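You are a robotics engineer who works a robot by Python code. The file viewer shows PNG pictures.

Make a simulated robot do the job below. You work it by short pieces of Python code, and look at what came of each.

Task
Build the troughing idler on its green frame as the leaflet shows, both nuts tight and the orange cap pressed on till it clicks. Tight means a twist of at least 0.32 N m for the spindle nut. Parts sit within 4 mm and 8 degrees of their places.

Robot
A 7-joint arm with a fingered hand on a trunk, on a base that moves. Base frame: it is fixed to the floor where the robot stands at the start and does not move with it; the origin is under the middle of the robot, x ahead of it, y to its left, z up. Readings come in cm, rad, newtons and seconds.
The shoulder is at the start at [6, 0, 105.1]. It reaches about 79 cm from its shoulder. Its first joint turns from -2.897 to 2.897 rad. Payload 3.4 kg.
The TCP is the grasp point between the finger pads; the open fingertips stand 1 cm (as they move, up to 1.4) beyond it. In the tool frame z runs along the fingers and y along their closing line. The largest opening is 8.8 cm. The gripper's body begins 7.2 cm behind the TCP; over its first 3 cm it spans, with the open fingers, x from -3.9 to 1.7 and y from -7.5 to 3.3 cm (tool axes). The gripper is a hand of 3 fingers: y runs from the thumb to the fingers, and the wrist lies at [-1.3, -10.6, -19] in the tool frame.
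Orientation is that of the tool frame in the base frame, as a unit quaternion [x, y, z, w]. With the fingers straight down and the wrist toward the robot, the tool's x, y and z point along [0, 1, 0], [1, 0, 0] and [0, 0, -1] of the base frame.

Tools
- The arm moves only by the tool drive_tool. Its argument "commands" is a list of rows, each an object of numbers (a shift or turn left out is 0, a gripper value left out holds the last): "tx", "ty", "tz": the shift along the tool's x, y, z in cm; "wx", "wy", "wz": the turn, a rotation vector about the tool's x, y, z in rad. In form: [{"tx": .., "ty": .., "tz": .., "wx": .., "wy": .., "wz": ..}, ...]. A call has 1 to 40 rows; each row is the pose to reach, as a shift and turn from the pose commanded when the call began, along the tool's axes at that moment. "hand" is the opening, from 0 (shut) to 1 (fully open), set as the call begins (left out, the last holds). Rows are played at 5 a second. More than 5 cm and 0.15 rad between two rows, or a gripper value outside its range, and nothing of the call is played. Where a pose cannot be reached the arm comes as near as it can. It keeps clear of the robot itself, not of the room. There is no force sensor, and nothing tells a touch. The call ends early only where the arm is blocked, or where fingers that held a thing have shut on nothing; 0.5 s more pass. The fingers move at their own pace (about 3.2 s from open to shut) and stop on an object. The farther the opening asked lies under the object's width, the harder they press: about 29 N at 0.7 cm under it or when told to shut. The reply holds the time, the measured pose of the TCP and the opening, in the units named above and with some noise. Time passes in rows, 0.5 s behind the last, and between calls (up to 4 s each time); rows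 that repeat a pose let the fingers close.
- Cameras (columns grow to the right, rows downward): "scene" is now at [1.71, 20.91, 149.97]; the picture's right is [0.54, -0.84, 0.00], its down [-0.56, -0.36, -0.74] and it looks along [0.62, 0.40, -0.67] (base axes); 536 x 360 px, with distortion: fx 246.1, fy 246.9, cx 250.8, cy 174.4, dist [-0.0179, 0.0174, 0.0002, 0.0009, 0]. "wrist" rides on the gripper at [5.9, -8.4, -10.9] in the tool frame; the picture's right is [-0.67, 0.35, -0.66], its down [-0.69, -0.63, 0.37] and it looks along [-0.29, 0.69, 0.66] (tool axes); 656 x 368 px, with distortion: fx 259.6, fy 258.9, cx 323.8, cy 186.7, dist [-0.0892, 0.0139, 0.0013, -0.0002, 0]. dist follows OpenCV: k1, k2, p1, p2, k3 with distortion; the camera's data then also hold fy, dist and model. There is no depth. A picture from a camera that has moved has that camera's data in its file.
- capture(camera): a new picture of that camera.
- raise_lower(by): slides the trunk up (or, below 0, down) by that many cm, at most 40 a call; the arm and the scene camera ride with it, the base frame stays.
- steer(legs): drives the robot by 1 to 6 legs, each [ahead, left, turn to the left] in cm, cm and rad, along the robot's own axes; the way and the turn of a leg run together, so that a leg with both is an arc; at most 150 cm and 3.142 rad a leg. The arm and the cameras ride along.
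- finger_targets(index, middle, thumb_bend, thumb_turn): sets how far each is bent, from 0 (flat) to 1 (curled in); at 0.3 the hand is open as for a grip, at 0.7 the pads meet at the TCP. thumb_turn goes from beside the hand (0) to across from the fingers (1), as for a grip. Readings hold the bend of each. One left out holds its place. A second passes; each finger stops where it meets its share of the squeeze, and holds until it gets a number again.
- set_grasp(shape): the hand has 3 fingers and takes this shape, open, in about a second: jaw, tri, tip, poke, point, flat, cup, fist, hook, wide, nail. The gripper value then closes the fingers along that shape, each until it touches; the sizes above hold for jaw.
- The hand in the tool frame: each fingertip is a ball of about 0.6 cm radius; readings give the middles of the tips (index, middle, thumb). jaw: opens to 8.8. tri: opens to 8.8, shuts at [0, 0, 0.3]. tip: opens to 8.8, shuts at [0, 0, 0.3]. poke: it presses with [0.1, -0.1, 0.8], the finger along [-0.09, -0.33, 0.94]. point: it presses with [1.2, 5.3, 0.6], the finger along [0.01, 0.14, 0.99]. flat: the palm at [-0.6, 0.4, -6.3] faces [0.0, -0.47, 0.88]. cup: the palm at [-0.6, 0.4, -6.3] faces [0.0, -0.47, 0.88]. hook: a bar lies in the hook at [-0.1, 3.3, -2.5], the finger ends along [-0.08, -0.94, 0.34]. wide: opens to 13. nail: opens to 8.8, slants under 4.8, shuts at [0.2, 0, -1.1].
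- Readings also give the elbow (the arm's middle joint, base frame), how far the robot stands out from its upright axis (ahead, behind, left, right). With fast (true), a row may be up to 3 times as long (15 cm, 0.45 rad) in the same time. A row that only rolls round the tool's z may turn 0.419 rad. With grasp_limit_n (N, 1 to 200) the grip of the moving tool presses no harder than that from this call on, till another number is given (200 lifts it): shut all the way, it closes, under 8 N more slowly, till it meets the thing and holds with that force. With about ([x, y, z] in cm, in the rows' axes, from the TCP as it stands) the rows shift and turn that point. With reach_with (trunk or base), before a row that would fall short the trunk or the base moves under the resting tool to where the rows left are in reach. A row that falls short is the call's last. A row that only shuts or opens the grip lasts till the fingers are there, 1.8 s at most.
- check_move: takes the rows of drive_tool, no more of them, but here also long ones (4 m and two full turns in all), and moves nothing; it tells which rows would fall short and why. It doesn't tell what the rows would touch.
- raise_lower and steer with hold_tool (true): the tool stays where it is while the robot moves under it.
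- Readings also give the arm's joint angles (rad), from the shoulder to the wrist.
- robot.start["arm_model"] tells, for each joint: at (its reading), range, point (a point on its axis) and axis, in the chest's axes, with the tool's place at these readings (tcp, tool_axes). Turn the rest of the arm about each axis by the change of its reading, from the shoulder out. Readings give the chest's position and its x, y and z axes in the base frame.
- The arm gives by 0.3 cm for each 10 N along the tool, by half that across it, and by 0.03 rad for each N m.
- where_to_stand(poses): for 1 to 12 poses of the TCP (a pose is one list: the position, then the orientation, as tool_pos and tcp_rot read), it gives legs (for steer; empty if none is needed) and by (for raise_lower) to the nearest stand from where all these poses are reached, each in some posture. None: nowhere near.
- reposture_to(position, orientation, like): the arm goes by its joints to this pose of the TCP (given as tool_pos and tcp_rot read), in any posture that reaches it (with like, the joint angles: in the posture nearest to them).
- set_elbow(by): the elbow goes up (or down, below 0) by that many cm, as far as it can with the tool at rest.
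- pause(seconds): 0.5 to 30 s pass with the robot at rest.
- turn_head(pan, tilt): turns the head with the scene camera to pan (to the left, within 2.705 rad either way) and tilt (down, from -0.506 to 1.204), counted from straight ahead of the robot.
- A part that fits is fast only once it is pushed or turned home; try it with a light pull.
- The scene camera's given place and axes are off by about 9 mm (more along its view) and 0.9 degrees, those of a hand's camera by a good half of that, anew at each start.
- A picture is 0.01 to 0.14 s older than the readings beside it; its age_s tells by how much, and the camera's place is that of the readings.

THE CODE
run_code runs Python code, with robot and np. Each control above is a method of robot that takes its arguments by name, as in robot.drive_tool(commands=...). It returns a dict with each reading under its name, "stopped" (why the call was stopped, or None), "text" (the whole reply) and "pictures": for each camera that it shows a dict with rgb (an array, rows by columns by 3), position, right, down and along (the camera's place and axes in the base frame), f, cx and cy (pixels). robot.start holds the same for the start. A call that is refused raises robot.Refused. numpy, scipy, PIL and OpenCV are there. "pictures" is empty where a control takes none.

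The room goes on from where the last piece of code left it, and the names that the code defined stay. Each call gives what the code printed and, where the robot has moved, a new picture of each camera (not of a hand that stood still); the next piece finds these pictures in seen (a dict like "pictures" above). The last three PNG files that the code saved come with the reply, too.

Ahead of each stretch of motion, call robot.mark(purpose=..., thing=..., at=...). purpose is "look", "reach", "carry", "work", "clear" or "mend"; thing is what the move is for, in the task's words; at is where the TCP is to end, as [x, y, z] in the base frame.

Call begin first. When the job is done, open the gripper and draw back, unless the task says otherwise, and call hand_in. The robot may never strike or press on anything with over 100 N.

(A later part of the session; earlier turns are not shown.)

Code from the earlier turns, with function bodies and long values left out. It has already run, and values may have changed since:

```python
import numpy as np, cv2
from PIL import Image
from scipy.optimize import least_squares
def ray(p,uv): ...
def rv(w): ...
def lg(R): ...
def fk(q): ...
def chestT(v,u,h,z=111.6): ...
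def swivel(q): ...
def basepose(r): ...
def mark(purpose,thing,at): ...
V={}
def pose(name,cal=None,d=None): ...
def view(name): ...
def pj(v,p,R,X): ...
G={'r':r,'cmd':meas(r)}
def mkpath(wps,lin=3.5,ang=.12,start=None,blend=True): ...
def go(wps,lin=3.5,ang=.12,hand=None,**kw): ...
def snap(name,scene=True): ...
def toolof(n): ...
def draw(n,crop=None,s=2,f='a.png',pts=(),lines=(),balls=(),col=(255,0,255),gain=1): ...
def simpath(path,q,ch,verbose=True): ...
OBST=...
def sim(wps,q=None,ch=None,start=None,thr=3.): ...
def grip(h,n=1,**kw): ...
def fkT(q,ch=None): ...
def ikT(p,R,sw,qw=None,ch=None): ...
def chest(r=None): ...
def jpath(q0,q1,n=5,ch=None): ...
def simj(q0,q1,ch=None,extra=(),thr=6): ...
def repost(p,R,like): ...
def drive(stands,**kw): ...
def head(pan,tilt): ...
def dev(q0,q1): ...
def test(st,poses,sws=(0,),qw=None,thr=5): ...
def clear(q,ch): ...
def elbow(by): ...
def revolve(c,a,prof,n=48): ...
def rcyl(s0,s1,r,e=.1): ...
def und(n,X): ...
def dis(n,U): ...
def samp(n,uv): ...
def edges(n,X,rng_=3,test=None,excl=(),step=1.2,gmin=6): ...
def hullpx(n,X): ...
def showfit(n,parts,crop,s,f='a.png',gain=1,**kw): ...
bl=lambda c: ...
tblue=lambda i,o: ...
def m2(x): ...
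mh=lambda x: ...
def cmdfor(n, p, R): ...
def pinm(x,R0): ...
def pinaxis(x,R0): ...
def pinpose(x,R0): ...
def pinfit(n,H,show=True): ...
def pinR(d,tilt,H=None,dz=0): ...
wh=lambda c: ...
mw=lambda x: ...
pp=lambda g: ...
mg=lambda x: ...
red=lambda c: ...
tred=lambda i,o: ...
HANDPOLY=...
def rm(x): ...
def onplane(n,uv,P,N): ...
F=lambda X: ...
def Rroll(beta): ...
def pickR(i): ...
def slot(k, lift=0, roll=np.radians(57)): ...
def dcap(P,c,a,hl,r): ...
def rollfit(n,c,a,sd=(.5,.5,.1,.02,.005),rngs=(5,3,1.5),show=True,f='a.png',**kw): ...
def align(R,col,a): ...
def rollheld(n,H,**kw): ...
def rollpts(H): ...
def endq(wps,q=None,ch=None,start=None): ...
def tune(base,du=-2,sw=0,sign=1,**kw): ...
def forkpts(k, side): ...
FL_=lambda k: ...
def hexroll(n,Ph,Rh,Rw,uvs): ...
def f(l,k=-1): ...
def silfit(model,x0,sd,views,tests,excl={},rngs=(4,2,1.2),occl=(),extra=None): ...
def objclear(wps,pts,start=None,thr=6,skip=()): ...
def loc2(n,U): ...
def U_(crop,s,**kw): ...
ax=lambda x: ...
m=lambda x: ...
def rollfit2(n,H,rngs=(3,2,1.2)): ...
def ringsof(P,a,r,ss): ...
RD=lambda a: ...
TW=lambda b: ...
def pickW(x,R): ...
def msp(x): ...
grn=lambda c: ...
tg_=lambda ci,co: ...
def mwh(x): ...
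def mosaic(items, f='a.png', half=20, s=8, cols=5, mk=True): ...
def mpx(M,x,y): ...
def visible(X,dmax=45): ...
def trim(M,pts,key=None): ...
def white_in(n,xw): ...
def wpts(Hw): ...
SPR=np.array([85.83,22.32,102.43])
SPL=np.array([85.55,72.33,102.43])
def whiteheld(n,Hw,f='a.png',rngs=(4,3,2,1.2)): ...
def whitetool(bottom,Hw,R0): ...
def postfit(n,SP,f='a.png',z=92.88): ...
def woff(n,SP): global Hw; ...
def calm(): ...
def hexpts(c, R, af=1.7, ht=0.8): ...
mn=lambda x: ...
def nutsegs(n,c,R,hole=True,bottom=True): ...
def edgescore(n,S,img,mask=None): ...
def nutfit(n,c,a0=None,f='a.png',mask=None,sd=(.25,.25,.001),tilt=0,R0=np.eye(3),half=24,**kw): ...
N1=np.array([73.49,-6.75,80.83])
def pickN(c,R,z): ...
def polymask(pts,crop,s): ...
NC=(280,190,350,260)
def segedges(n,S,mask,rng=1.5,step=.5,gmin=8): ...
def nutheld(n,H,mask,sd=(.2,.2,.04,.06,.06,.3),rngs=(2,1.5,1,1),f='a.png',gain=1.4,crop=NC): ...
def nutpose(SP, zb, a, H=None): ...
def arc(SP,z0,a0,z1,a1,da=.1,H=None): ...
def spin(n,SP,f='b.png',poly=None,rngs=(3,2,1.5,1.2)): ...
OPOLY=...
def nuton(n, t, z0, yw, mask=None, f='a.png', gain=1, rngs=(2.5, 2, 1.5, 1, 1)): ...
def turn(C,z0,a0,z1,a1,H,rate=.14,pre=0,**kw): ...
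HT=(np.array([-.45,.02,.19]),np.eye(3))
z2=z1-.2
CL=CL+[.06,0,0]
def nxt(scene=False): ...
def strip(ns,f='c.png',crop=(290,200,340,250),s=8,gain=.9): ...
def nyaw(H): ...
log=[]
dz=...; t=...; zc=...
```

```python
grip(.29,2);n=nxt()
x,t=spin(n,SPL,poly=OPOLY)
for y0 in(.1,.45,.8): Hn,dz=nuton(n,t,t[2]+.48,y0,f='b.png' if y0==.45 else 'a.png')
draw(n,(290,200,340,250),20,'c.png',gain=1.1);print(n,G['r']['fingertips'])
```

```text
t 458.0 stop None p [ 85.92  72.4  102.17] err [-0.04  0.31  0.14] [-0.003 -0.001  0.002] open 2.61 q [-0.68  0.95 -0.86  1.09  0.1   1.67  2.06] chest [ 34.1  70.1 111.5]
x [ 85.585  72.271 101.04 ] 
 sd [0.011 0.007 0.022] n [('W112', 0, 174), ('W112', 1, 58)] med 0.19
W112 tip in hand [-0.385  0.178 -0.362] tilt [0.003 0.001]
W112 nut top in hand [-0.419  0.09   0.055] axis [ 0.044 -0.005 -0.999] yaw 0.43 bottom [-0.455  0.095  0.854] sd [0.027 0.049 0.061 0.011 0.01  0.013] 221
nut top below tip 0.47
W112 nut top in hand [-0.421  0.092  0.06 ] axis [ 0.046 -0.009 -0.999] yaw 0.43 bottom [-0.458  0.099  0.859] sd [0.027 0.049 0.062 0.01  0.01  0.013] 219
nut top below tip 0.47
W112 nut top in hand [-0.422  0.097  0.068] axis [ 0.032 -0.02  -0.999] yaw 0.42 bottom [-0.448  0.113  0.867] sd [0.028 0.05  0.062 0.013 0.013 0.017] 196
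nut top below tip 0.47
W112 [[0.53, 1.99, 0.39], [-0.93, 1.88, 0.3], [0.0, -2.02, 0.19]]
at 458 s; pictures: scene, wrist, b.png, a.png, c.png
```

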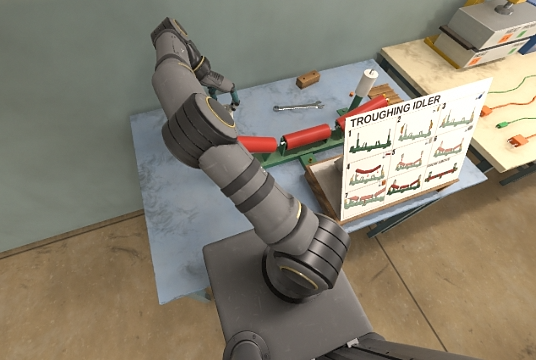

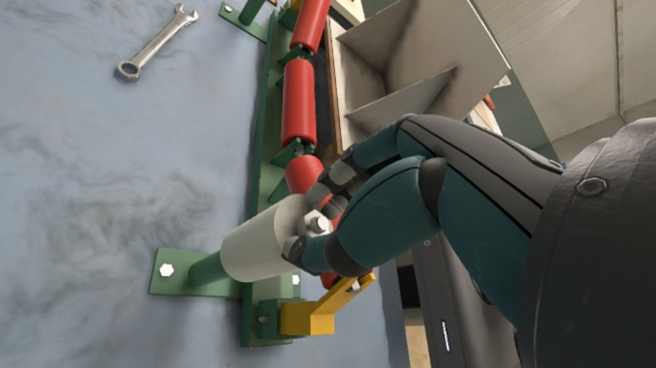

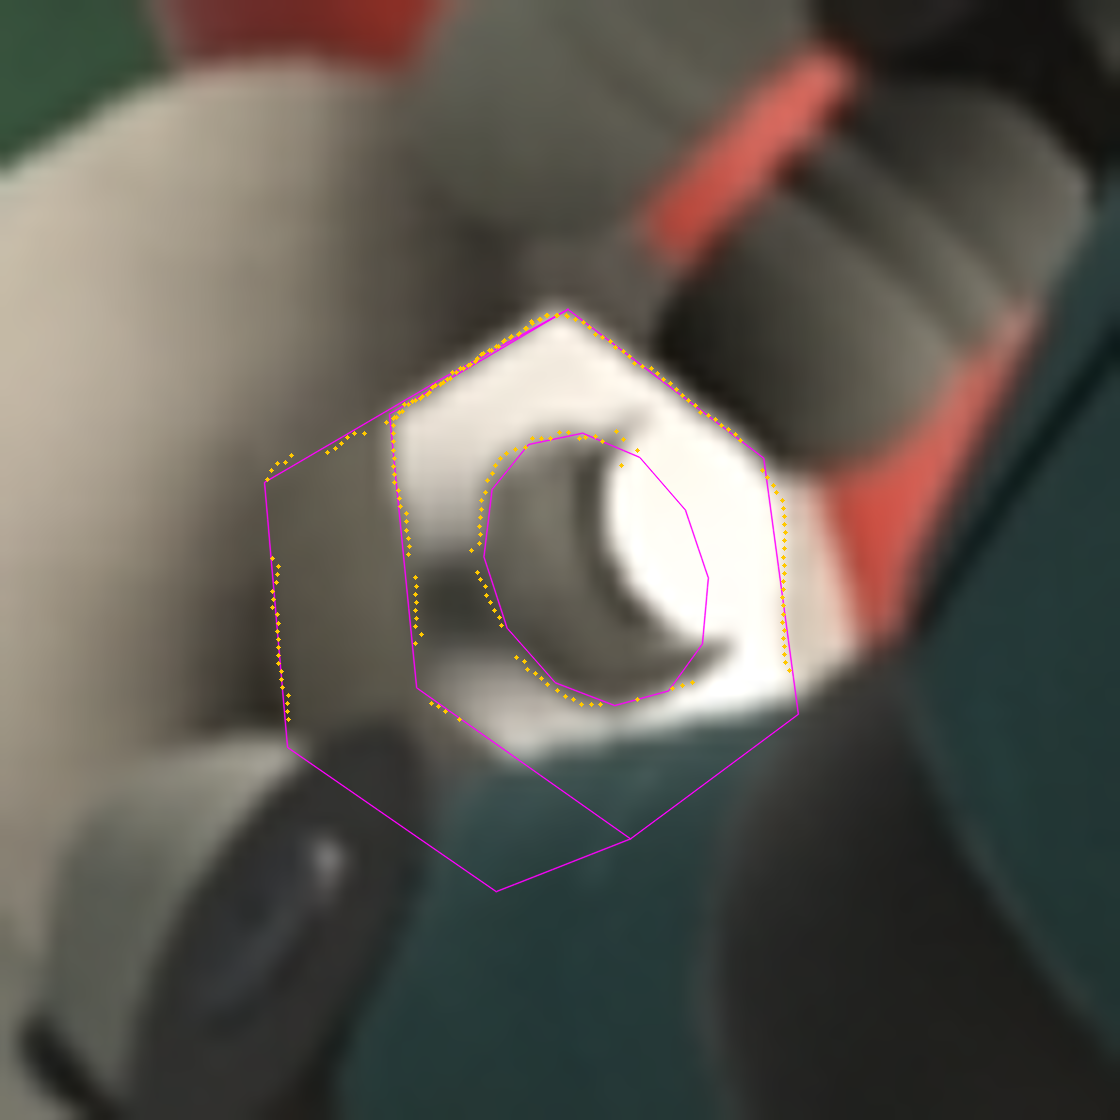

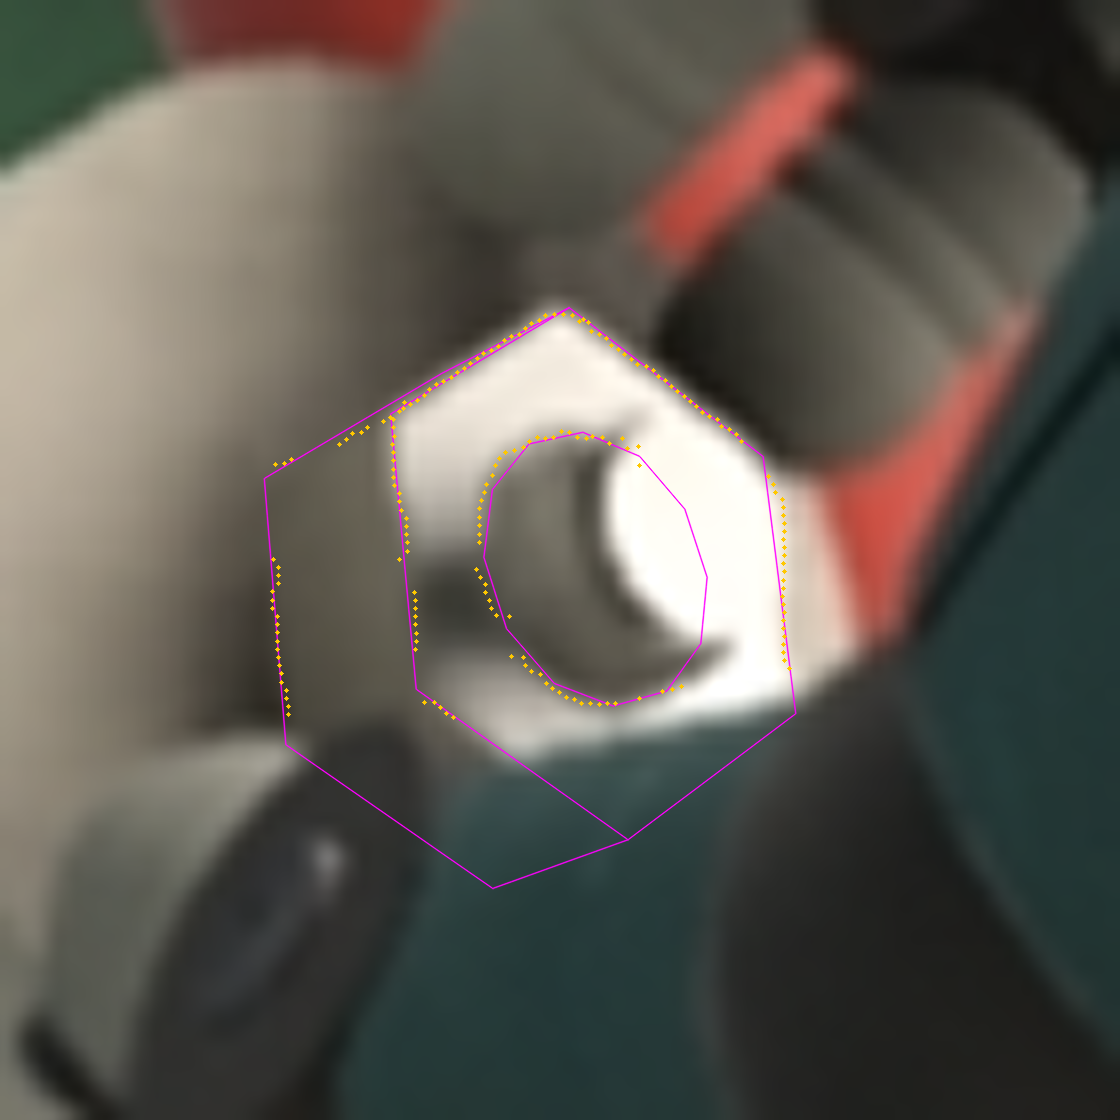

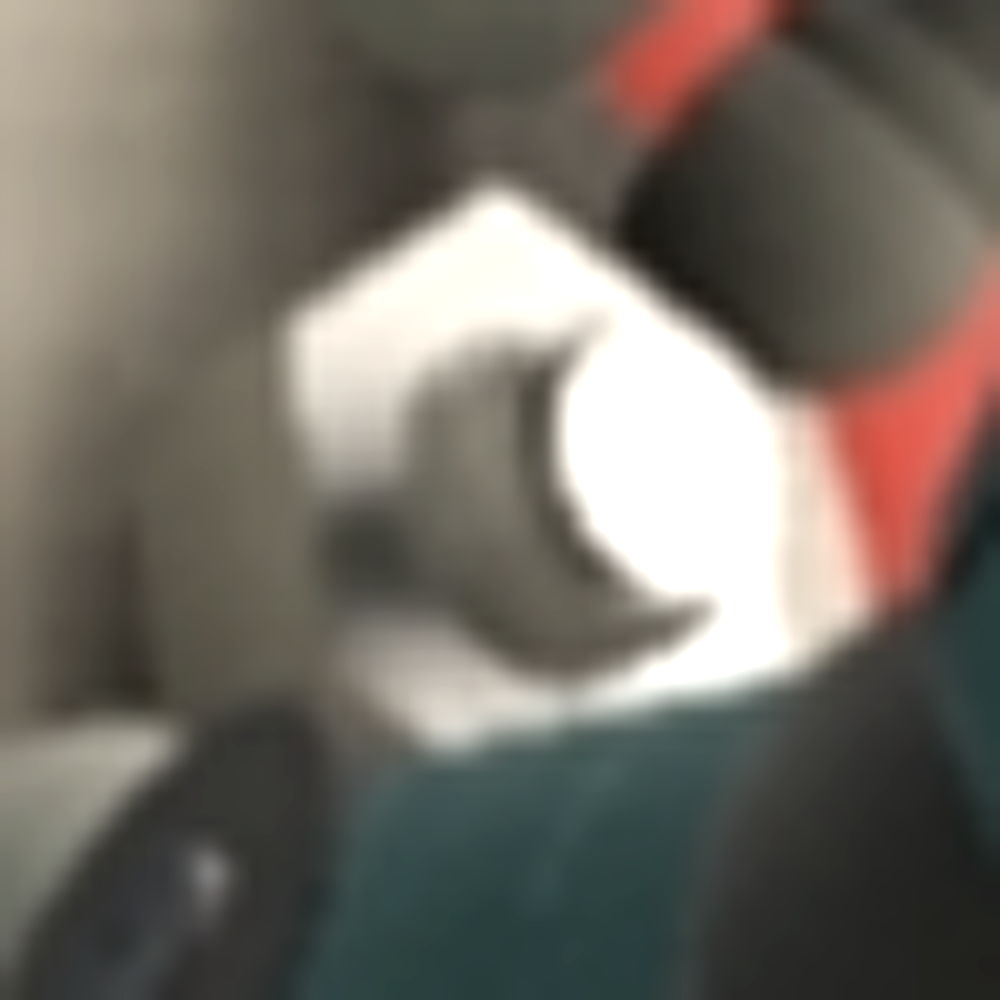

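```python
def depthmap_pts(n,UV):
    p,R=pose(n);out=[]
    o_=[ray(view(n),uv) for uv in UV];D=np.array([d for _,d in o_]);t=np.full(len(UV),5.)
    for it in range(60):
        P=p+t[:,None]*D;d=np.min([f(P) for f in OBST.values()]+[P[:,2]],axis=0);t=np.minimum(t+d,300)
    return p+t[:,None]*D
def camdelta(n0,n1,show=None):
    g=[cv2.cvtColor(V[n]['rgb'],cv2.COLOR_RGB2GRAY).astype(np.float32) for n in(n0,n1)]
    mk=np.full(g[0].shape,255,np.uint8);cv2.fillPoly(mk,[np.int32(HANDPOLY)],0);cv2.circle(mk,(310,225),45,0,-1);mk=cv2.erode(mk,np.ones((25,25),np.uint8));mk[:8]=mk[-8:]=0;mk[:,:8]=0
    g[1]*=g[0][mk>0].mean()/g[1][mk>0].mean();g=[np.clip(x,0,255).astype(np.uint8) for x in g]
    U0=cv2.goodFeaturesToTrack(g[0],200,.01,7,mask=mk,blockSize=7);U1,st_,_=cv2.calcOpticalFlowPyrLK(g[0],g[1],U0,None,winSize=(13,13),maxLevel=2,criteria=(3,50,.001))
    U0=U0[st_[:,0]>0,0].astype(float);U1=U1[st_[:,0]>0,0].astype(float);X=depthmap_pts(n0,U0);p,R=toolof(n0);cp,cR=pose(n0);U0p=pj(V[n0],cp,cR,X)
    def f(x):
        D=R@rv(x[3:])@R.T;return (pj(V[n0],p+R@x[:3]+D@(cp-p),D@cR,X)-U0p-(U1-U0)).ravel()/.08
    r=least_squares(f,np.zeros(6),loss='cauchy',x_scale=[1,1,1,.03,.03,.03]);sd=np.sqrt(np.diag(np.linalg.inv(r.jac.T@r.jac)))
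    print(n0,'->',n1,'shift',np.round(r.x[:3],3),'turn mrad',np.round(r.x[3:]*1e3,1),'sd',np.round(sd[3:]*1e3,1),len(U0),'med %.2f'%np.median(np.abs(r.fun*.08)),'dq mrad',np.round(1e3*(np.array(V[n1]['r']['joint angles'])-V[n0]['r']['joint angles'])))
    return r.x
for a,b in(('W100','W101'),('W102','W103'),('W104','W105'),('W109','W110'),('W111','W112'),('W70','W71'),('W81','W82'),('W92','W93')): camdelta(a,b)
```

```text
W100 -> W101 shift [-0.019 -0.006 -0.011] turn mrad [ 0.3 -0.8  0.7] sd [0.1 0.1 0.1] 134 med 0.07 dq mrad [0. 0. 0. 0. 0. 2. 0.]
W102 -> W103 shift [0.049 0.007 0.029] turn mrad [-0.   0.6 -1.6] sd [0.1 0.2 0. ] 135 med 0.04 dq mrad [ 0.  0.  0.  2.  0.  0. -2.]
W104 -> W105 shift [-0.143  0.026  0.032] turn mrad [-0.  -1.   0.7] sd [0.1 0.1 0.1] 120 med 0.09 dq mrad [-3. -1.  0.  7. -2. -1.  2.]
W109 -> W110 shift [ 0.076 -0.008 -0.062] turn mrad [ 1.  -1.1 -0.8] sd [0.1 0.1 0.1] 125 med 0.08 dq mrad [ 6.  0.  2. -5.  0.  4. -4.]
W111 -> W112 shift [-0.243 -0.114 -0.054] turn mrad [ 1.9 -4.5 -0.7] sd [0.1 0.1 0.1] 127 med 0.14 dq mrad [-4. -2.  2.  3.  2.  2. -1.]
W70 -> W71 shift [-0.006 -0.006  0.008] turn mrad [ 0.4 -0.8  0.1] sd [0.2 0.1 0.1] 83 med 0.07 dq mrad [-1. -1. -2.  0.  0.  0.  0.]
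W81 -> W82 shift [-0.02  -0.015  0.024] turn mrad [-0.1  0.1  0.5] sd [0.1 0.1 0.1] 76 med 0.04 dq mrad [ 0.  2.  0.  0.  0. -2.  0.]
W92 -> W93 shift [ 0.007 -0.006  0.079] turn mrad [0.4 0.7 0.3] sd [0.1 0.2 0.1] 67 med 0.09 dq mrad [ 0.  2. -1. -2.  0.  0.  1.]
at 458 s; pictures: none, as the robot has not moved
```

```python
def centre_from_cmd(H): c0=G['cmd'];return c0[0]+c0[1]@H[0]
HT2=(np.array([-.25,0,.19]),np.eye(3))
C2=G['cmd'][0]+G['cmd'][1]@np.array([-.42,.12,.19]);print(C2,CL)
a=-1.75;zc=zc-.04
go([nutpose(C2,zc,a+.02,HT2)],ang=.1);a+=.02
n0=nxt();x,t=spin(n0,SPL,poly=OPOLY,f=None);Hn,dz=nuton(n0,t,t[2]+.48,.8)
grip(0,3,grasp_limit_n=200);n1=nxt();print(G['r']['fingertips'],G['r']['bend']);camdelta(n0,n1)
log=[n0,n1]
for i in range(1):
    turn(C2,zc,a,zc,a-.15,HT2,.075);a-=.15;log.append(nxt());print(G['r']['fingertips'],G['r']['bend'])
strip(log,crop=(280,190,350,260),s=7,gain=1.2)
```

```text
[ 85.534  72.198 101.84 ] [ 85.558  72.3   103.12 ]
t 459.4 stop None p [ 85.97  72.23 102.05] err [0.19 0.08 0.06] [ 0.     0.    -0.004] open 2.74 q [-0.82  0.8  -0.86  1.35 -0.05  1.38  1.83] chest [ 34.1  70.1 111.5]
x [ 85.556  72.296 101.102] 
 sd [0.008 0.009 0.023] n [('W113', 0, 181), ('W113', 1, 74)] med 0.29
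W113 tip in hand [-0.357 -0.064 -0.436] tilt [0.001 0.   ]
W113 nut top in hand [-0.392 -0.099  0.051] axis [-0.006 -0.019 -1.   ] yaw 0.72 bottom [-0.387 -0.084  0.851] sd [0.022 0.04  0.052 0.013 0.009 0.016] 181
nut top below tip 0.49
t 461.9 stop None p [ 86.11  72.1  102.  ] err [ 0.33 -0.06  0.01] [-0.004 -0.001  0.   ] open 0.64 q [-0.81  0.81 -0.86  1.35 -0.05  1.38  1.83] chest [ 34.2  70.  111.3]
[[0.52, 0.43, 0.17], [-1.31, 0.95, 0.28], [-0.04, -1.13, 0.26]] [0.71, 0.66, 0.63, 1.0]
W113 -> W114 shift [ 0.196 -0.042  0.065] turn mrad [-1.4  1.7 -3.8] sd [0.1 0.2 0.1] 132 med 0.12 dq mrad [ 2.  3.  0. -4.  0.  0. -1.]
t 463.2 stop None p [ 86.2   71.93 101.94] err [ 0.42 -0.2  -0.05] [-0.004 -0.001 -0.004] open 0.74 q [-0.76  0.86 -0.86  1.25  0.01  1.49  1.92] chest [ 34.2  69.9 111.5]
[[0.45, 0.23, 0.1], [-0.81, 0.73, 0.29], [0.62, 0.1, -0.35]] [0.72, 0.69, 0.67, 0.99]
at 463 s; pictures: scene, wrist, a.png, c.png
```

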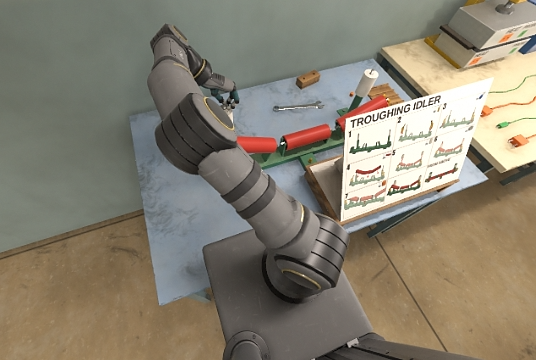

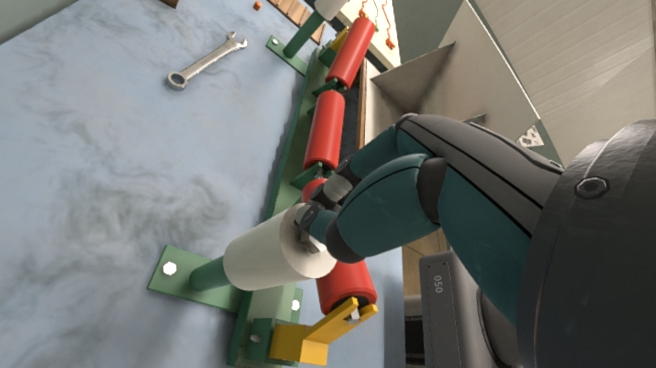

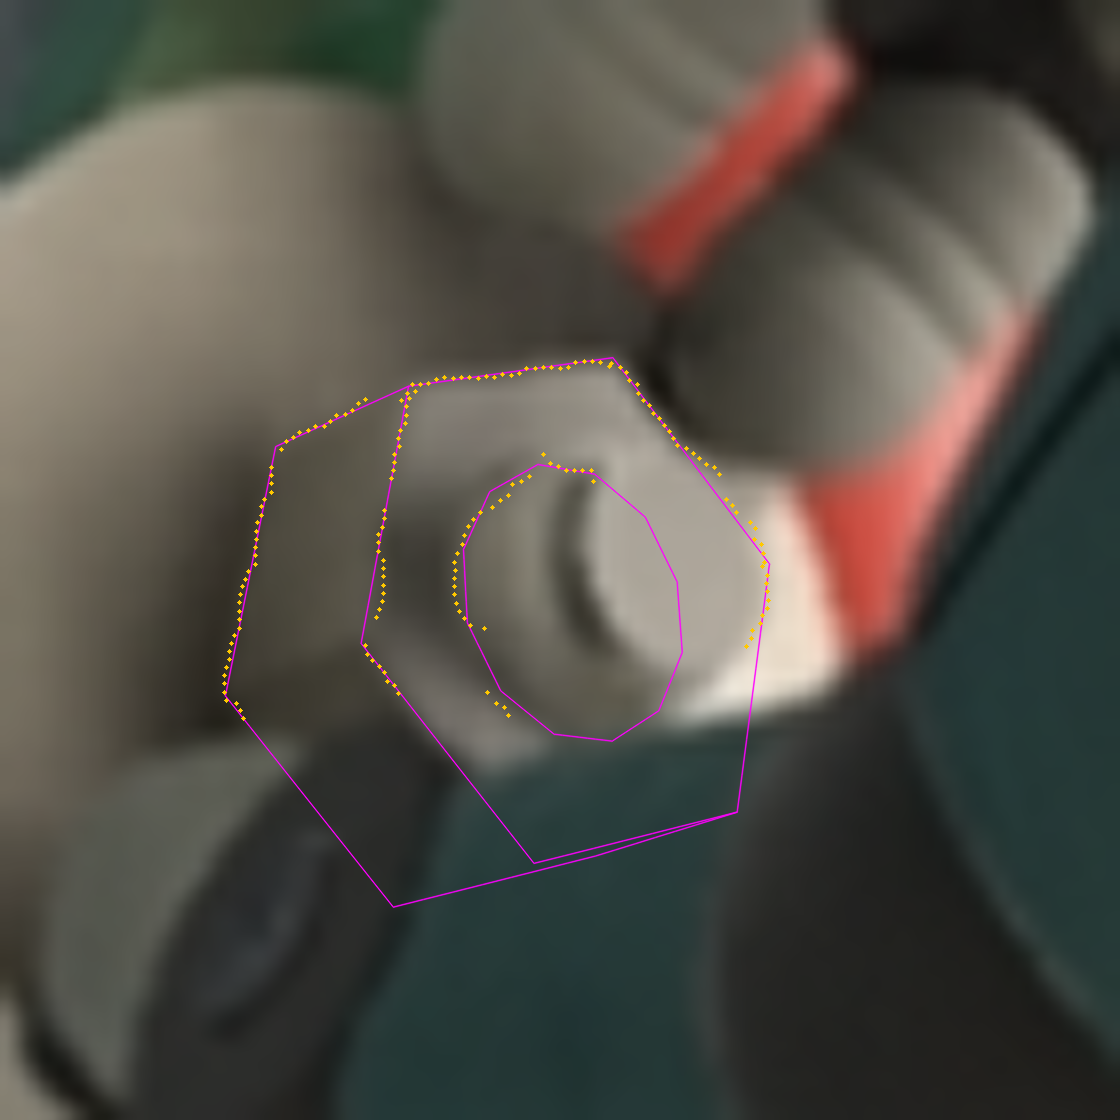

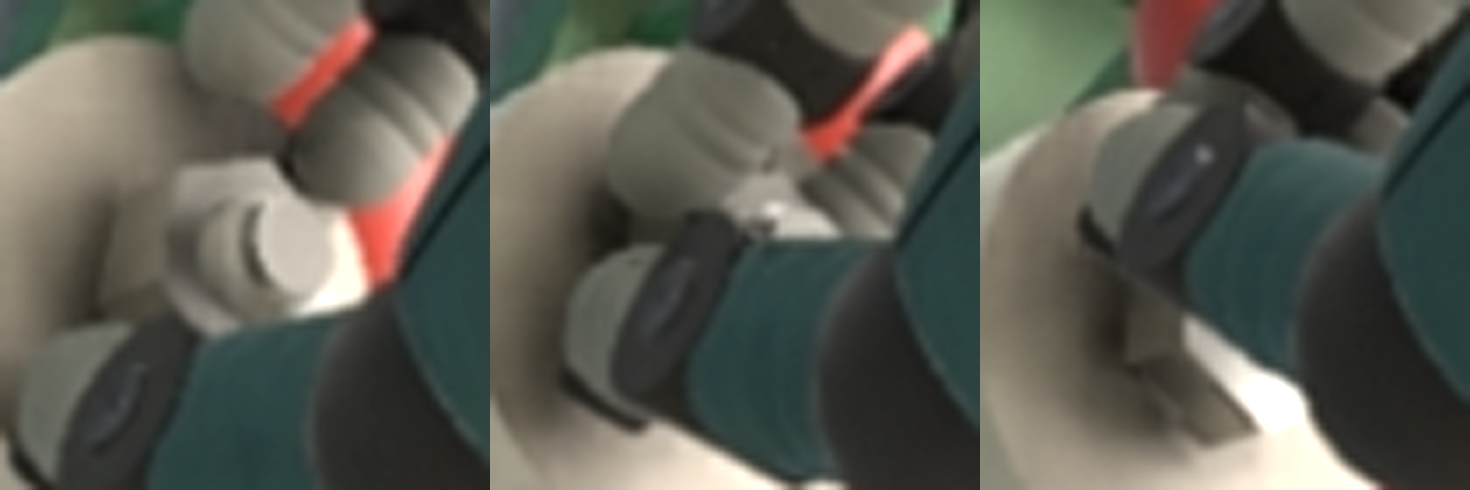

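```python
grip(.3,2);n2=nxt();camdelta(log[-1],n2);x,t=spin(n2,SPL,poly=OPOLY,f=None);Hn,dz=nuton(n2,t,t[2]+.48,.6);print(G['r']['fingertips'],a)
print('world yaw before',(-2.1-.43)%(np.pi/3),(-1.73-.72)%(np.pi/3),'now',(a-nyaw(Hn))%(np.pi/3))
draw('W73',(80,70,230,220),8,'b.png');draw('W91',(160,270,320,368),8,'c.png')
```

```text
t 465.6 stop None p [ 85.83  72.26 102.06] err [0.05 0.14 0.07] [-0.001 -0.002 -0.002] open 2.56 q [-0.77  0.86 -0.86  1.26  0.01  1.49  1.92] chest [ 34.   70.  111.5]
W115 -> W116 shift [-0.453 -0.247 -0.111] turn mrad [ 6.4 -5.2  3.8] sd [0.2 0.2 0.1] 133 med 0.26 dq mrad [-5. -5.  1.  7.  5.  0.  1.]
x [ 85.598  72.305 100.937] 
 sd [0.009 0.009 0.022] n [('W116', 0, 179), ('W116', 1, 61)] med 0.22
W116 tip in hand [-0.369  0.003 -0.458] tilt [ 0.003 -0.002]
W116 nut top in hand [-0.325 -0.021  0.003] axis [-0.002 -0.01  -1.   ] yaw 0.60 bottom [-0.324 -0.013  0.803] sd [0.019 0.033 0.043 0.01  0.008 0.016] 196
nut top below tip 0.51
[[0.49, 1.86, 0.45], [-0.93, 1.89, 0.28], [-0.01, -2.0, 0.32]] -1.88
world yaw before 0.6115926535897926 0.6915926535897927 now 0.6640889390792963
at 466 s; pictures: scene, wrist, a.png, b.png, c.png
```

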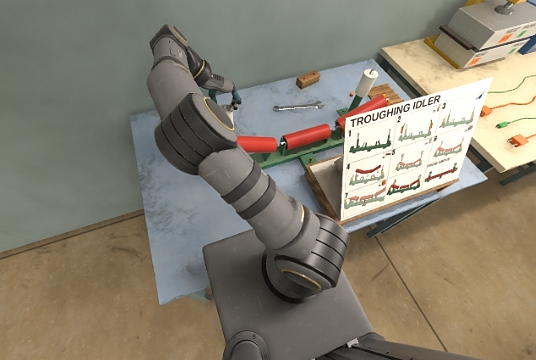

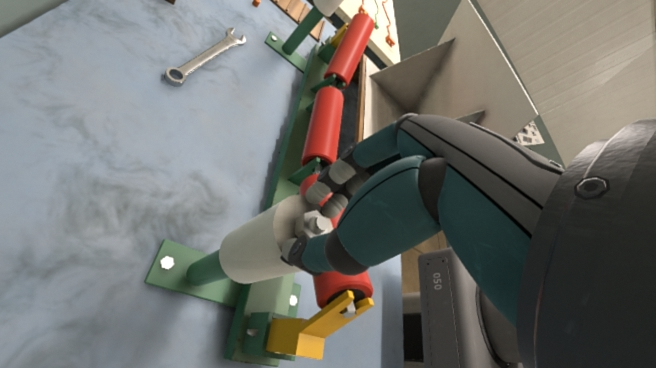

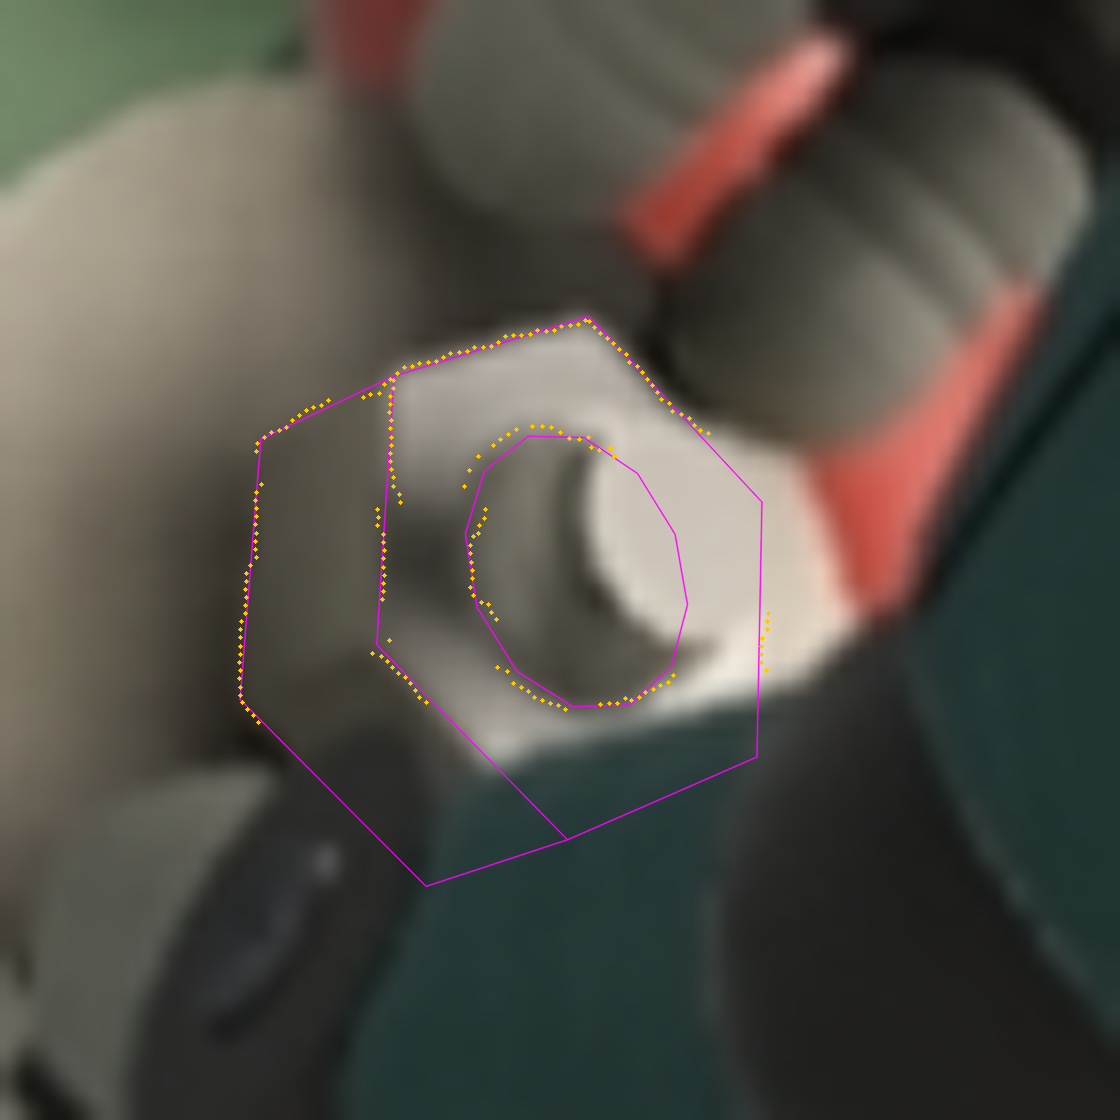

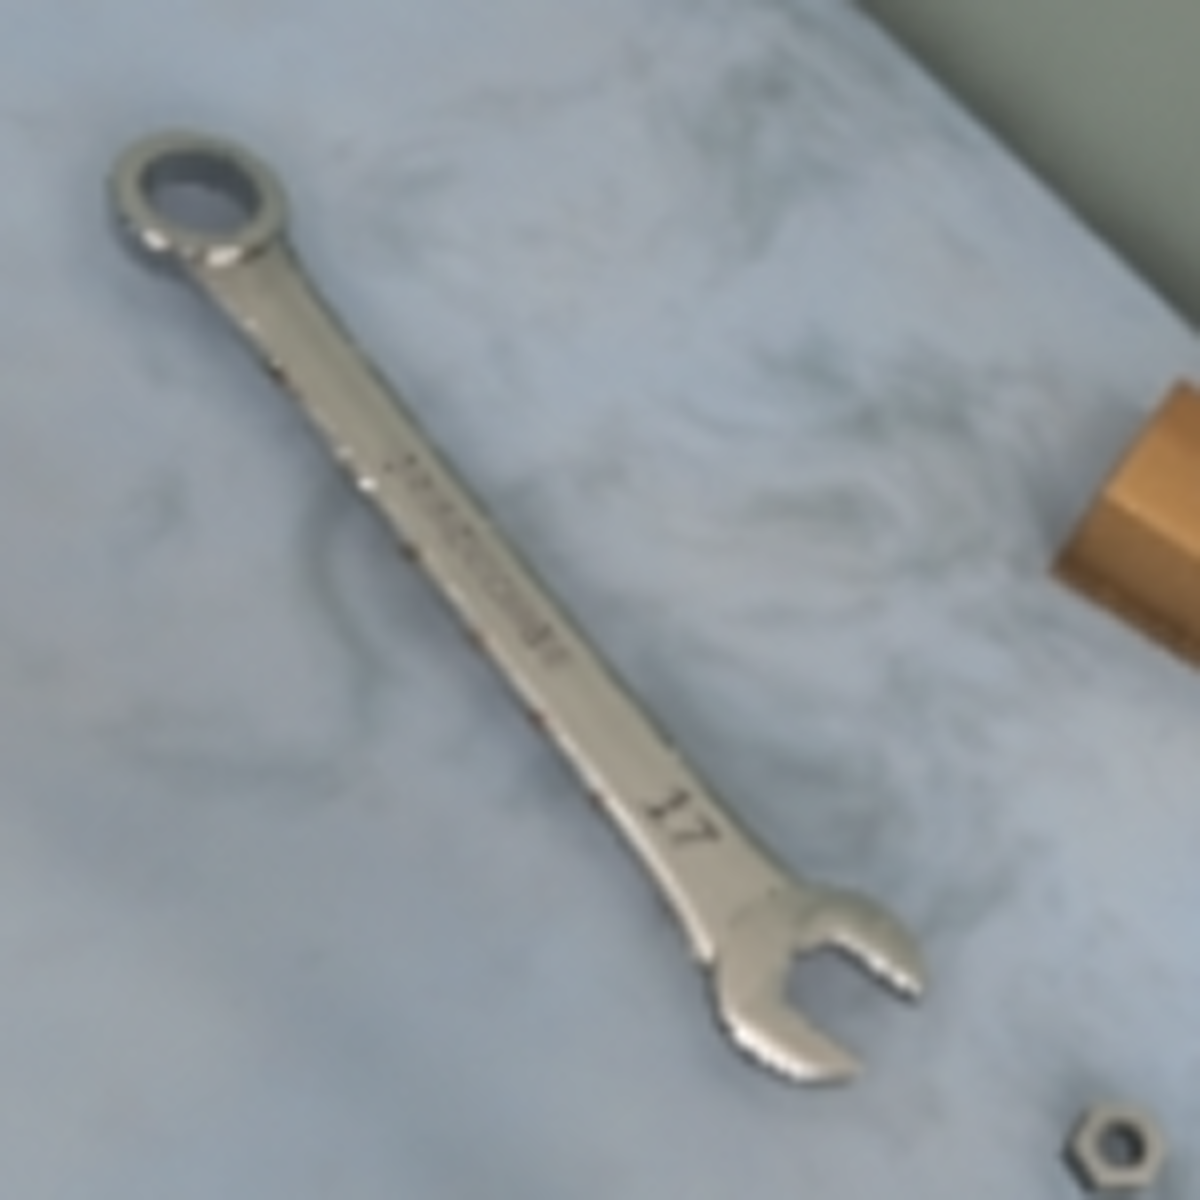

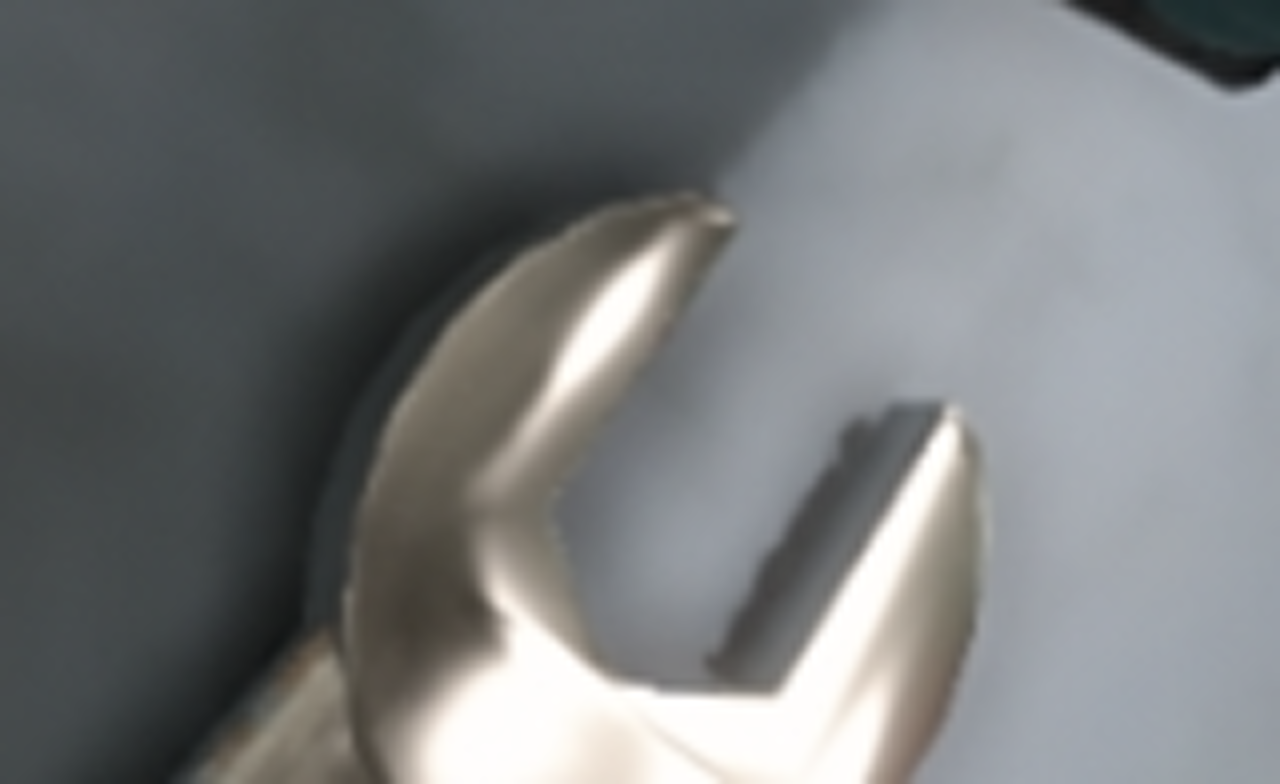

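```python
NUTYAW={'L':.655};c0=G['cmd'];bp=basepose(G['r'])
wu=[(c0[0]+[0,0,2.5],c0[1]),(np.array([87,71.5,108.]),RD(-1)),(np.array([bp[0]+55,bp[1],112.]),RD(0))]
qe=sim(wu,thr=5)
for st in[(19,-8,0),(19,-4,0)]:
    ch=chestT(*st);print(st)
    w=[(N1+[0,0,4.5],RD(.607)),(N1+[0,0,.15],RD(.607)),(N1+[0,0,4.5],RD(.607)),(np.array([st[0]+56,st[1],112.]),RD(.607))]
    q2=sim(w,q=qe,ch=ch,start=fkT(qe,ch),thr=6)
for st in[(20,5,0),(20,15,0),(20,23,0),(28,24,0)]:
    ch=chestT(*st);print(st,{k:(round(float(d),1),m) for k,(d,m) in clear(q2,ch).items() if d<8})
for st in[(28,24,0),(27,24,0)]:
    ch=chestT(*st);q_=simpath(mkpath([nutpose(SPR,104,.8,HT)],1.5,.05,start=fkT(q2,ch)),q2,ch)[-1];print(st);a0=.8
    for a1 in(1.5,1.8,1,.5,0,-.5,-1,-1.64,-1.9,1.5,-1.64,1.5,-1.64,1.5,-1.64):
        Q=simpath(arc(SPR,101.1,a0,101.1,a1,.06,HT),q_,ch);dq=np.abs(np.diff(np.vstack([q_,Q]),axis=0)).max();q_=Q[-1];a0=a1
        e=np.linalg.norm(fkT(q_,ch)[0]-nutpose(SPR,101.1,a1,HT)[0])
        print('  ',a1,np.round(q_,2),'sw %.2f dq %.2f e %.2f'%(swivel(q_),dq,e),'board %.1f'%min(clear(q,ch)['board'][0] for q in Q))
```

```text
0 [ 85.8  72.1 104.5] [-0.77  0.83 -0.87  1.22 -0.01  1.54  1.9 ] sw -0.62 dq 0.03  {'spL': (0.8, 'ttip')}
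1 [ 87.   71.5 108. ] [-0.93  0.43 -0.87  1.64 -0.32  0.96  1.31] sw -0.34 dq 0.04  {'spL': (1.6, 'ttip')}
2 [ 89.  70. 112.] [-0.46  0.19 -0.55  1.7   0.22  0.64 -0.18] sw -0.11 dq 0.12  {'spL': (4.7, 'ttip')}
(19, -8, 0)
0 [73.5 -6.8 85.3] [ 0.28  0.77  0.16  1.78  1.23  0.35 -1.92] sw 0.12 dq 0.11  {'table': (4.3, 'ftip')}
1 [73.5 -6.8 81. ] [ 0.36  0.92  0.25  1.73  1.34  0.28 -2.12] sw 0.21 dq 0.07  {'table': (-0.0, 'ftip')}
2 [73.5 -6.8 85.3] [ 0.28  0.77  0.16  1.78  1.23  0.35 -1.92] sw 0.12 dq 0.07  {'table': (0.8, 'ftip')}
3 [ 75.  -8. 112.] [ 0.02  0.33 -0.19  1.49  0.64  0.94 -1.07] sw -0.07 dq 0.07  {'table': (5.1, 'ttip')}
(19, -4, 0)
0 [73.5 -6.8 85.3] [ 0.3   0.78  0.07  1.74  1.21  0.45 -1.94] sw 0.05 dq 0.12  {'table': (4.3, 'ftip')}
1 [73.5 -6.8 81. ] [ 0.35  0.92  0.14  1.69  1.31  0.4  -2.1 ] sw 0.11 dq 0.05  {'table': (-0.0, 'ftip')}
2 [73.5 -6.8 85.3] [ 0.3   0.78  0.07  1.74  1.21  0.45 -1.94] sw 0.05 dq 0.05  {'table': (0.8, 'ftip')}
3 [ 75.  -4. 112.] [-0.    0.33 -0.21  1.49  0.65  0.94 -1.08] sw -0.08 dq 0.06  {'table': (5.1, 'ftip')}
(20, 5, 0) {}
(20, 15, 0) {'board': (7.8, 'cam')}
(20, 23, 0) {'board': (7.8, 'cam')}
(28, 24, 0) {}
(28, 24, 0)
   1.5 [ 0.22  0.88 -0.04  0.94  0.67  1.47 -1.86] sw -0.03 dq 0.10 e 0.00 board 5.1
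   1.8 [ 0.21  1.13 -0.01  0.51  0.6   1.78 -1.97] sw -0.01 dq 0.10 e 0.00 board 0.7
   1 [ 0.17  0.64 -0.09  1.35  0.78  1.06 -1.6 ] sw -0.05 dq 0.11 e 0.00 board 2.0
   0.5 [ 0.02  0.47 -0.19  1.62  0.8   0.68 -1.21] sw -0.09 dq 0.06 e 0.00 board 8.1
   0 [-0.34  0.42 -0.48  1.74  0.55  0.42 -0.48] sw -0.20 dq 0.10 e 0.00 board 7.7
   -0.5 [-0.82  0.63 -0.98  1.69  0.35  0.51  0.33] sw -0.52 dq 0.10 e 0.00 board 7.3
   -1 [-0.91  0.92 -1.19  1.49  0.36  0.85  0.89] sw -0.86 dq 0.07 e 0.00 board 5.5
   -1.64 [-0.7   1.17 -1.25  1.01  0.42  1.44  1.46] sw -1.09 dq 0.06 e 0.00 board 1.6
   -1.9 [-0.53  1.25 -1.24  0.72  0.47  1.71  1.71] sw -1.14 dq 0.07 e 0.00 board -0.2
   1.5 [ 0.23  0.88 -0.01  0.94  0.65  1.47 -1.85] sw -0.01 dq 0.11 e 0.00 board 0.3
   -1.64 [-0.7   1.16 -1.23  1.01  0.41  1.43  1.47] sw -1.08 dq 0.11 e 0.00 board 1.7
   1.5 [ 0.24  0.88  0.02  0.94  0.63  1.46 -1.85] sw 0.01 dq 0.11 e 0.00 board 2.0
   -1.64 [-0.7   1.15 -1.22  1.01  0.39  1.43  1.48] sw -1.06 dq 0.11 e 0.00 board 1.8
   1.5 [ 0.25  0.88  0.04  0.94  0.61  1.46 -1.84] sw 0.03 dq 0.11 e 0.00 board 2.1
   -1.64 [-0.69  1.14 -1.2   1.01  0.37  1.43  1.49] sw -1.04 dq 0.11 e 0.00 board 2.0
(27, 24, 0)
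   1.5 [ 0.21  0.94 -0.03  0.83  0.66  1.5  -1.83] sw -0.03 dq 0.10 e 0.00 board 4.1
   1.8 [ 0.21  1.24 -0.02  0.3   0.62  1.85 -1.91] sw -0.03 dq 0.21 e 0.47 board -1.9
   1 [ 0.16  0.68 -0.1   1.29  0.78  1.08 -1.58] sw -0.07 dq 0.19 e 0.00 board -1.2
   0.5 [ 0.01  0.51 -0.2   1.57  0.8   0.69 -1.2 ] sw -0.10 dq 0.05 e 0.00 board 7.7
   0 [-0.34  0.46 -0.5   1.69  0.58  0.44 -0.49] sw -0.22 dq 0.10 e 0.00 board 7.6
   -0.5 [-0.79  0.67 -0.98  1.64  0.39  0.53  0.31] sw -0.55 dq 0.10 e 0.00 board 7.0
   -1 [-0.88  0.96 -1.2   1.43  0.4   0.88  0.88] sw -0.89 dq 0.07 e 0.00 board 5.1
   -1.64 [-0.65  1.2  -1.25  0.92  0.45  1.48  1.47] sw -1.12 dq 0.06 e 0.00 board 1.0
   -1.9 [-0.44  1.3  -1.23  0.54  0.5   1.78  1.74] sw -1.17 dq 0.10 e 0.00 board -1.1
   1.5 [ 0.22  0.94 -0.02  0.83  0.66  1.5  -1.83] sw -0.02 dq 0.11 e 0.00 board -0.4
   -1.64 [-0.65  1.2  -1.24  0.92  0.43  1.47  1.48] sw -1.11 dq 0.11 e 0.00 board 1.1
   1.5 [ 0.23  0.94 -0.    0.83  0.64  1.5  -1.82] sw -0.00 dq 0.10 e 0.00 board 1.5
   -1.64 [-0.65  1.19 -1.23  0.92  0.42  1.47  1.48] sw -1.09 dq 0.11 e 0.00 board 1.2
   1.5 [ 0.24  0.94  0.02  0.83  0.62  1.5  -1.82] sw 0.02 dq 0.10 e 0.00 board 1.6
   -1.64 [-0.64  1.18 -1.21  0.92  0.4   1.47  1.49] sw -1.08 dq 0.11 e 0.00 board 1.3
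at 466 s; pictures: none, as the robot has not moved
```

```python
q0=np.array(G['r']['joint angles'])
for sw in(-.3,-.1):
    qs=ikT(*wu[0],sw,q0[4:]);print('sw',sw,np.round(qs,2),'elbow dz',fk(qs)[2][3][2]-fk(ikT(*wu[0],-.62,q0[4:]))[2][3][2])
    qe=sim(wu[1:],q=qs,start=wu[0],thr=3)
    st=(19,-4,0);ch=chestT(*st)
    w=[(N1+[0,0,4.5],RD(.607)),(N1+[0,0,.15],RD(.607)),(N1+[0,0,4.5],RD(.607)),(np.array([st[0]+56,st[1],112.]),RD(.607))]
    q2=sim(w,q=qe,ch=ch,start=fkT(qe,ch),thr=0)
    st=(28.3,23.5,0);ch=chestT(*st);q_=simpath(mkpath([nutpose(SPR,104,.8,HT)],1.5,.05,start=fkT(q2,ch)),q2,ch)[-1];a0=.8
    for a1 in(1.5,0,-1.64,1.5,-1.64,1.5,-1.64):
        Q=simpath(arc(SPR,101.1,a0,101.1,a1,.06,HT),q_,ch);dq=np.abs(np.diff(np.vstack([q_,Q]),axis=0)).max();q_=Q[-1];a0=a1
        print('  ',a1,np.round(q_,2),'sw %.2f dq %.2f'%(swivel(q_),dq),'board',clear(q_,ch)['board'])
```

```text
sw -0.3 [-0.54  0.71 -0.46  1.23 -0.28  1.57  2.07] elbow dz 1.8528391969681657
0 [ 87.   71.5 108. ] [-0.57  0.33 -0.4   1.64 -0.56  1.02  1.47] sw -0.13 dq 0.05  {'spL': (1.6, 'ttip')}
1 [ 89.  70. 112.] [-0.15  0.17 -0.21  1.7   0.1   0.63 -0.1 ] sw -0.04 dq 0.12  {}
0 [73.5 -6.8 85.3] [ 0.57  0.83  0.4   1.74  0.82  0.31 -1.7 ] sw 0.30 dq 0.11  {}
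1 [73.5 -6.8 81. ] [ 0.61  0.98  0.45  1.69  0.83  0.23 -1.8 ] sw 0.39 dq 0.05  {'table': (-0.0, 'ftip')}
2 [73.5 -6.8 85.3] [ 0.56  0.83  0.4   1.74  0.82  0.31 -1.71] sw 0.29 dq 0.05  {}
3 [ 75.  -4. 112.] [ 0.28  0.33  0.14  1.49  0.5   0.9  -0.99] sw 0.05 dq 0.05  {}
   1.5 [ 0.37  0.88  0.29  0.98  0.43  1.4  -1.77] sw 0.23 dq 0.10 board (5.163784122746025, 'fore')
   0 [-0.15  0.38 -0.23  1.75  0.3   0.38 -0.28] sw -0.09 dq 0.12 board (7.775915528749742, 'fore')
   -1.64 [-0.66  1.05 -1.01  1.03  0.18  1.4   1.58] sw -0.84 dq 0.12 board (3.284390870354562, 'fore')
   1.5 [ 0.38  0.88  0.31  0.98  0.41  1.4  -1.76] sw 0.24 dq 0.12 board (5.130905292268935, 'fore')
   -1.64 [-0.65  1.04 -0.99  1.03  0.16  1.4   1.59] sw -0.82 dq 0.12 board (3.385605635226039, 'fore')
   1.5 [ 0.4   0.88  0.34  0.98  0.39  1.39 -1.76] sw 0.26 dq 0.12 board (5.097377639283639, 'fore')
   -1.64 [-0.65  1.03 -0.97  1.03  0.14  1.4   1.6 ] sw -0.80 dq 0.12 board (3.4815714137574645, 'fore')
sw -0.1 [-0.36  0.67 -0.16  1.23 -0.45  1.6   2.17] elbow dz 2.372321022137168
0 [ 87.   71.5 108. ] [-0.3   0.31 -0.08  1.64 -0.68  1.06  1.53] sw -0.03 dq 0.05  {'spL': (1.6, 'ttip')}
1 [ 89.  70. 112.] [ 0.11  0.16  0.08  1.7   0.01  0.63 -0.04] sw 0.01 dq 0.12  {}
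0 [73.5 -6.8 85.3] [ 0.71  0.89  0.58  1.74  0.41  0.25 -1.39] sw 0.45 dq 0.10  {}
1 [73.5 -6.8 81. ] [ 0.71  1.03  0.58  1.69  0.38  0.18 -1.45] sw 0.51 dq 0.05  {'table': (-0.0, 'ftip')}
2 [73.5 -6.8 85.3] [ 0.71  0.89  0.58  1.74  0.41  0.25 -1.39] sw 0.45 dq 0.05  {}
3 [ 75.  -4. 112.] [ 0.55  0.36  0.48  1.49  0.34  0.86 -0.9 ] sw 0.18 dq 0.05  {}
   1.5 [ 0.52  0.93  0.6   0.98  0.18  1.37 -1.67] sw 0.48 dq 0.09 board (4.525432544501957, 'fore')
   0 [ 0.05  0.37  0.    1.75  0.08  0.37 -0.11] sw 0.00 dq 0.12 board (7.780743130078754, 'fore')
   -1.64 [-0.56  0.94 -0.74  1.03 -0.07  1.4   1.7 ] sw -0.58 dq 0.12 board (4.5271253735906125, 'fore')
   1.5 [ 0.52  0.93  0.6   0.98  0.18  1.37 -1.66] sw 0.48 dq 0.12 board (4.513127578488623, 'fore')
   -1.64 [-0.55  0.94 -0.73  1.03 -0.07  1.4   1.7 ] sw -0.58 dq 0.12 board (4.542151969692799, 'fore')
   1.5 [ 0.52  0.93  0.61  0.98  0.17  1.37 -1.66] sw 0.48 dq 0.12 board (4.501909608778604, 'fore')
   -1.64 [-0.55  0.94 -0.73  1.03 -0.08  1.4   1.7 ] sw -0.58 dq 0.12 board (4.556008995879752, 'fore')
at 466 s; pictures: none, as the robot has not moved
```

```python
mark('clear','first nut',wu[0][0])
ok=go(wu[:1],lin=1.3,hand=.36)
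mark('reach','second nut',N1+[0,0,.15])
elbow(2.3)
ok=ok and go(wu[1:],lin=2,ang=.12);nA=nxt(True)
ok=ok and drive([(28,64,0),(19.5,25,0),(19,-4,0)]);head(-.05,.95);nB=nxt(True)
cc,Rn,an=nutfit(nB,N1,.607)
w=[(N1+[0,0,4.5],RD(.607)),(N1+[0,0,.15],RD(.607))];sim(w,thr=6)
draw(nA,(120,170,340,368),6,'b.png')
```

```text
t 466.6 stop None p [ 85.89  71.96 104.59] err [ 0.12 -0.16  0.1 ] [-0.001 -0.002 -0.002] open 2.85 q [-0.76  0.83 -0.87  1.22 -0.    1.54  1.9 ] chest [ 34.   70.  111.5]
sw -0.29 [ 57.653  78.486 129.23 ]
t 467.7 stop None p [ 85.9   71.95 104.59] err [ 0.13 -0.17  0.1 ] [-0.003 -0.001 -0.002] open 2.85 q [-0.53  0.7  -0.45  1.22 -0.28  1.57  2.07] chest [ 34.   70.  111.5]
t 471.7 stop None p [ 89.11  69.84 111.95] err [ 0.08 -0.12 -0.05] [ 0.001 -0.002 -0.002] open 2.85 q [-0.14  0.17 -0.2   1.69  0.1   0.64 -0.11] chest [ 34.   69.9 111.5]
base [19.052 -4.082 -0.009]
t 476.6 stop None p [ 73.88  -5.16 112.08] err [0. 0. 0.] [0. 0. 0.] open 2.85 q [-0.14  0.17 -0.2   1.7   0.1   0.64 -0.1 ] chest [ 19.1  -4.1 111.2]
W118 top [73.628 -6.837 80.83 ] yaw 0.549 (mod 0.549) axis [-0.  0.  1.] score 13.69
0 [73.5 -6.8 85.3] [ 0.55  0.82  0.39  1.75  0.83  0.31 -1.7 ] sw 0.29 dq 0.11  {'table': (4.3, 'ftip')}
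1 [73.5 -6.8 81. ] [ 0.59  0.97  0.44  1.7   0.84  0.23 -1.81] sw 0.38 dq 0.05  {'table': (-0.0, 'ftip')}
at 478 s; pictures: scene, wrist, a.png, b.png
```

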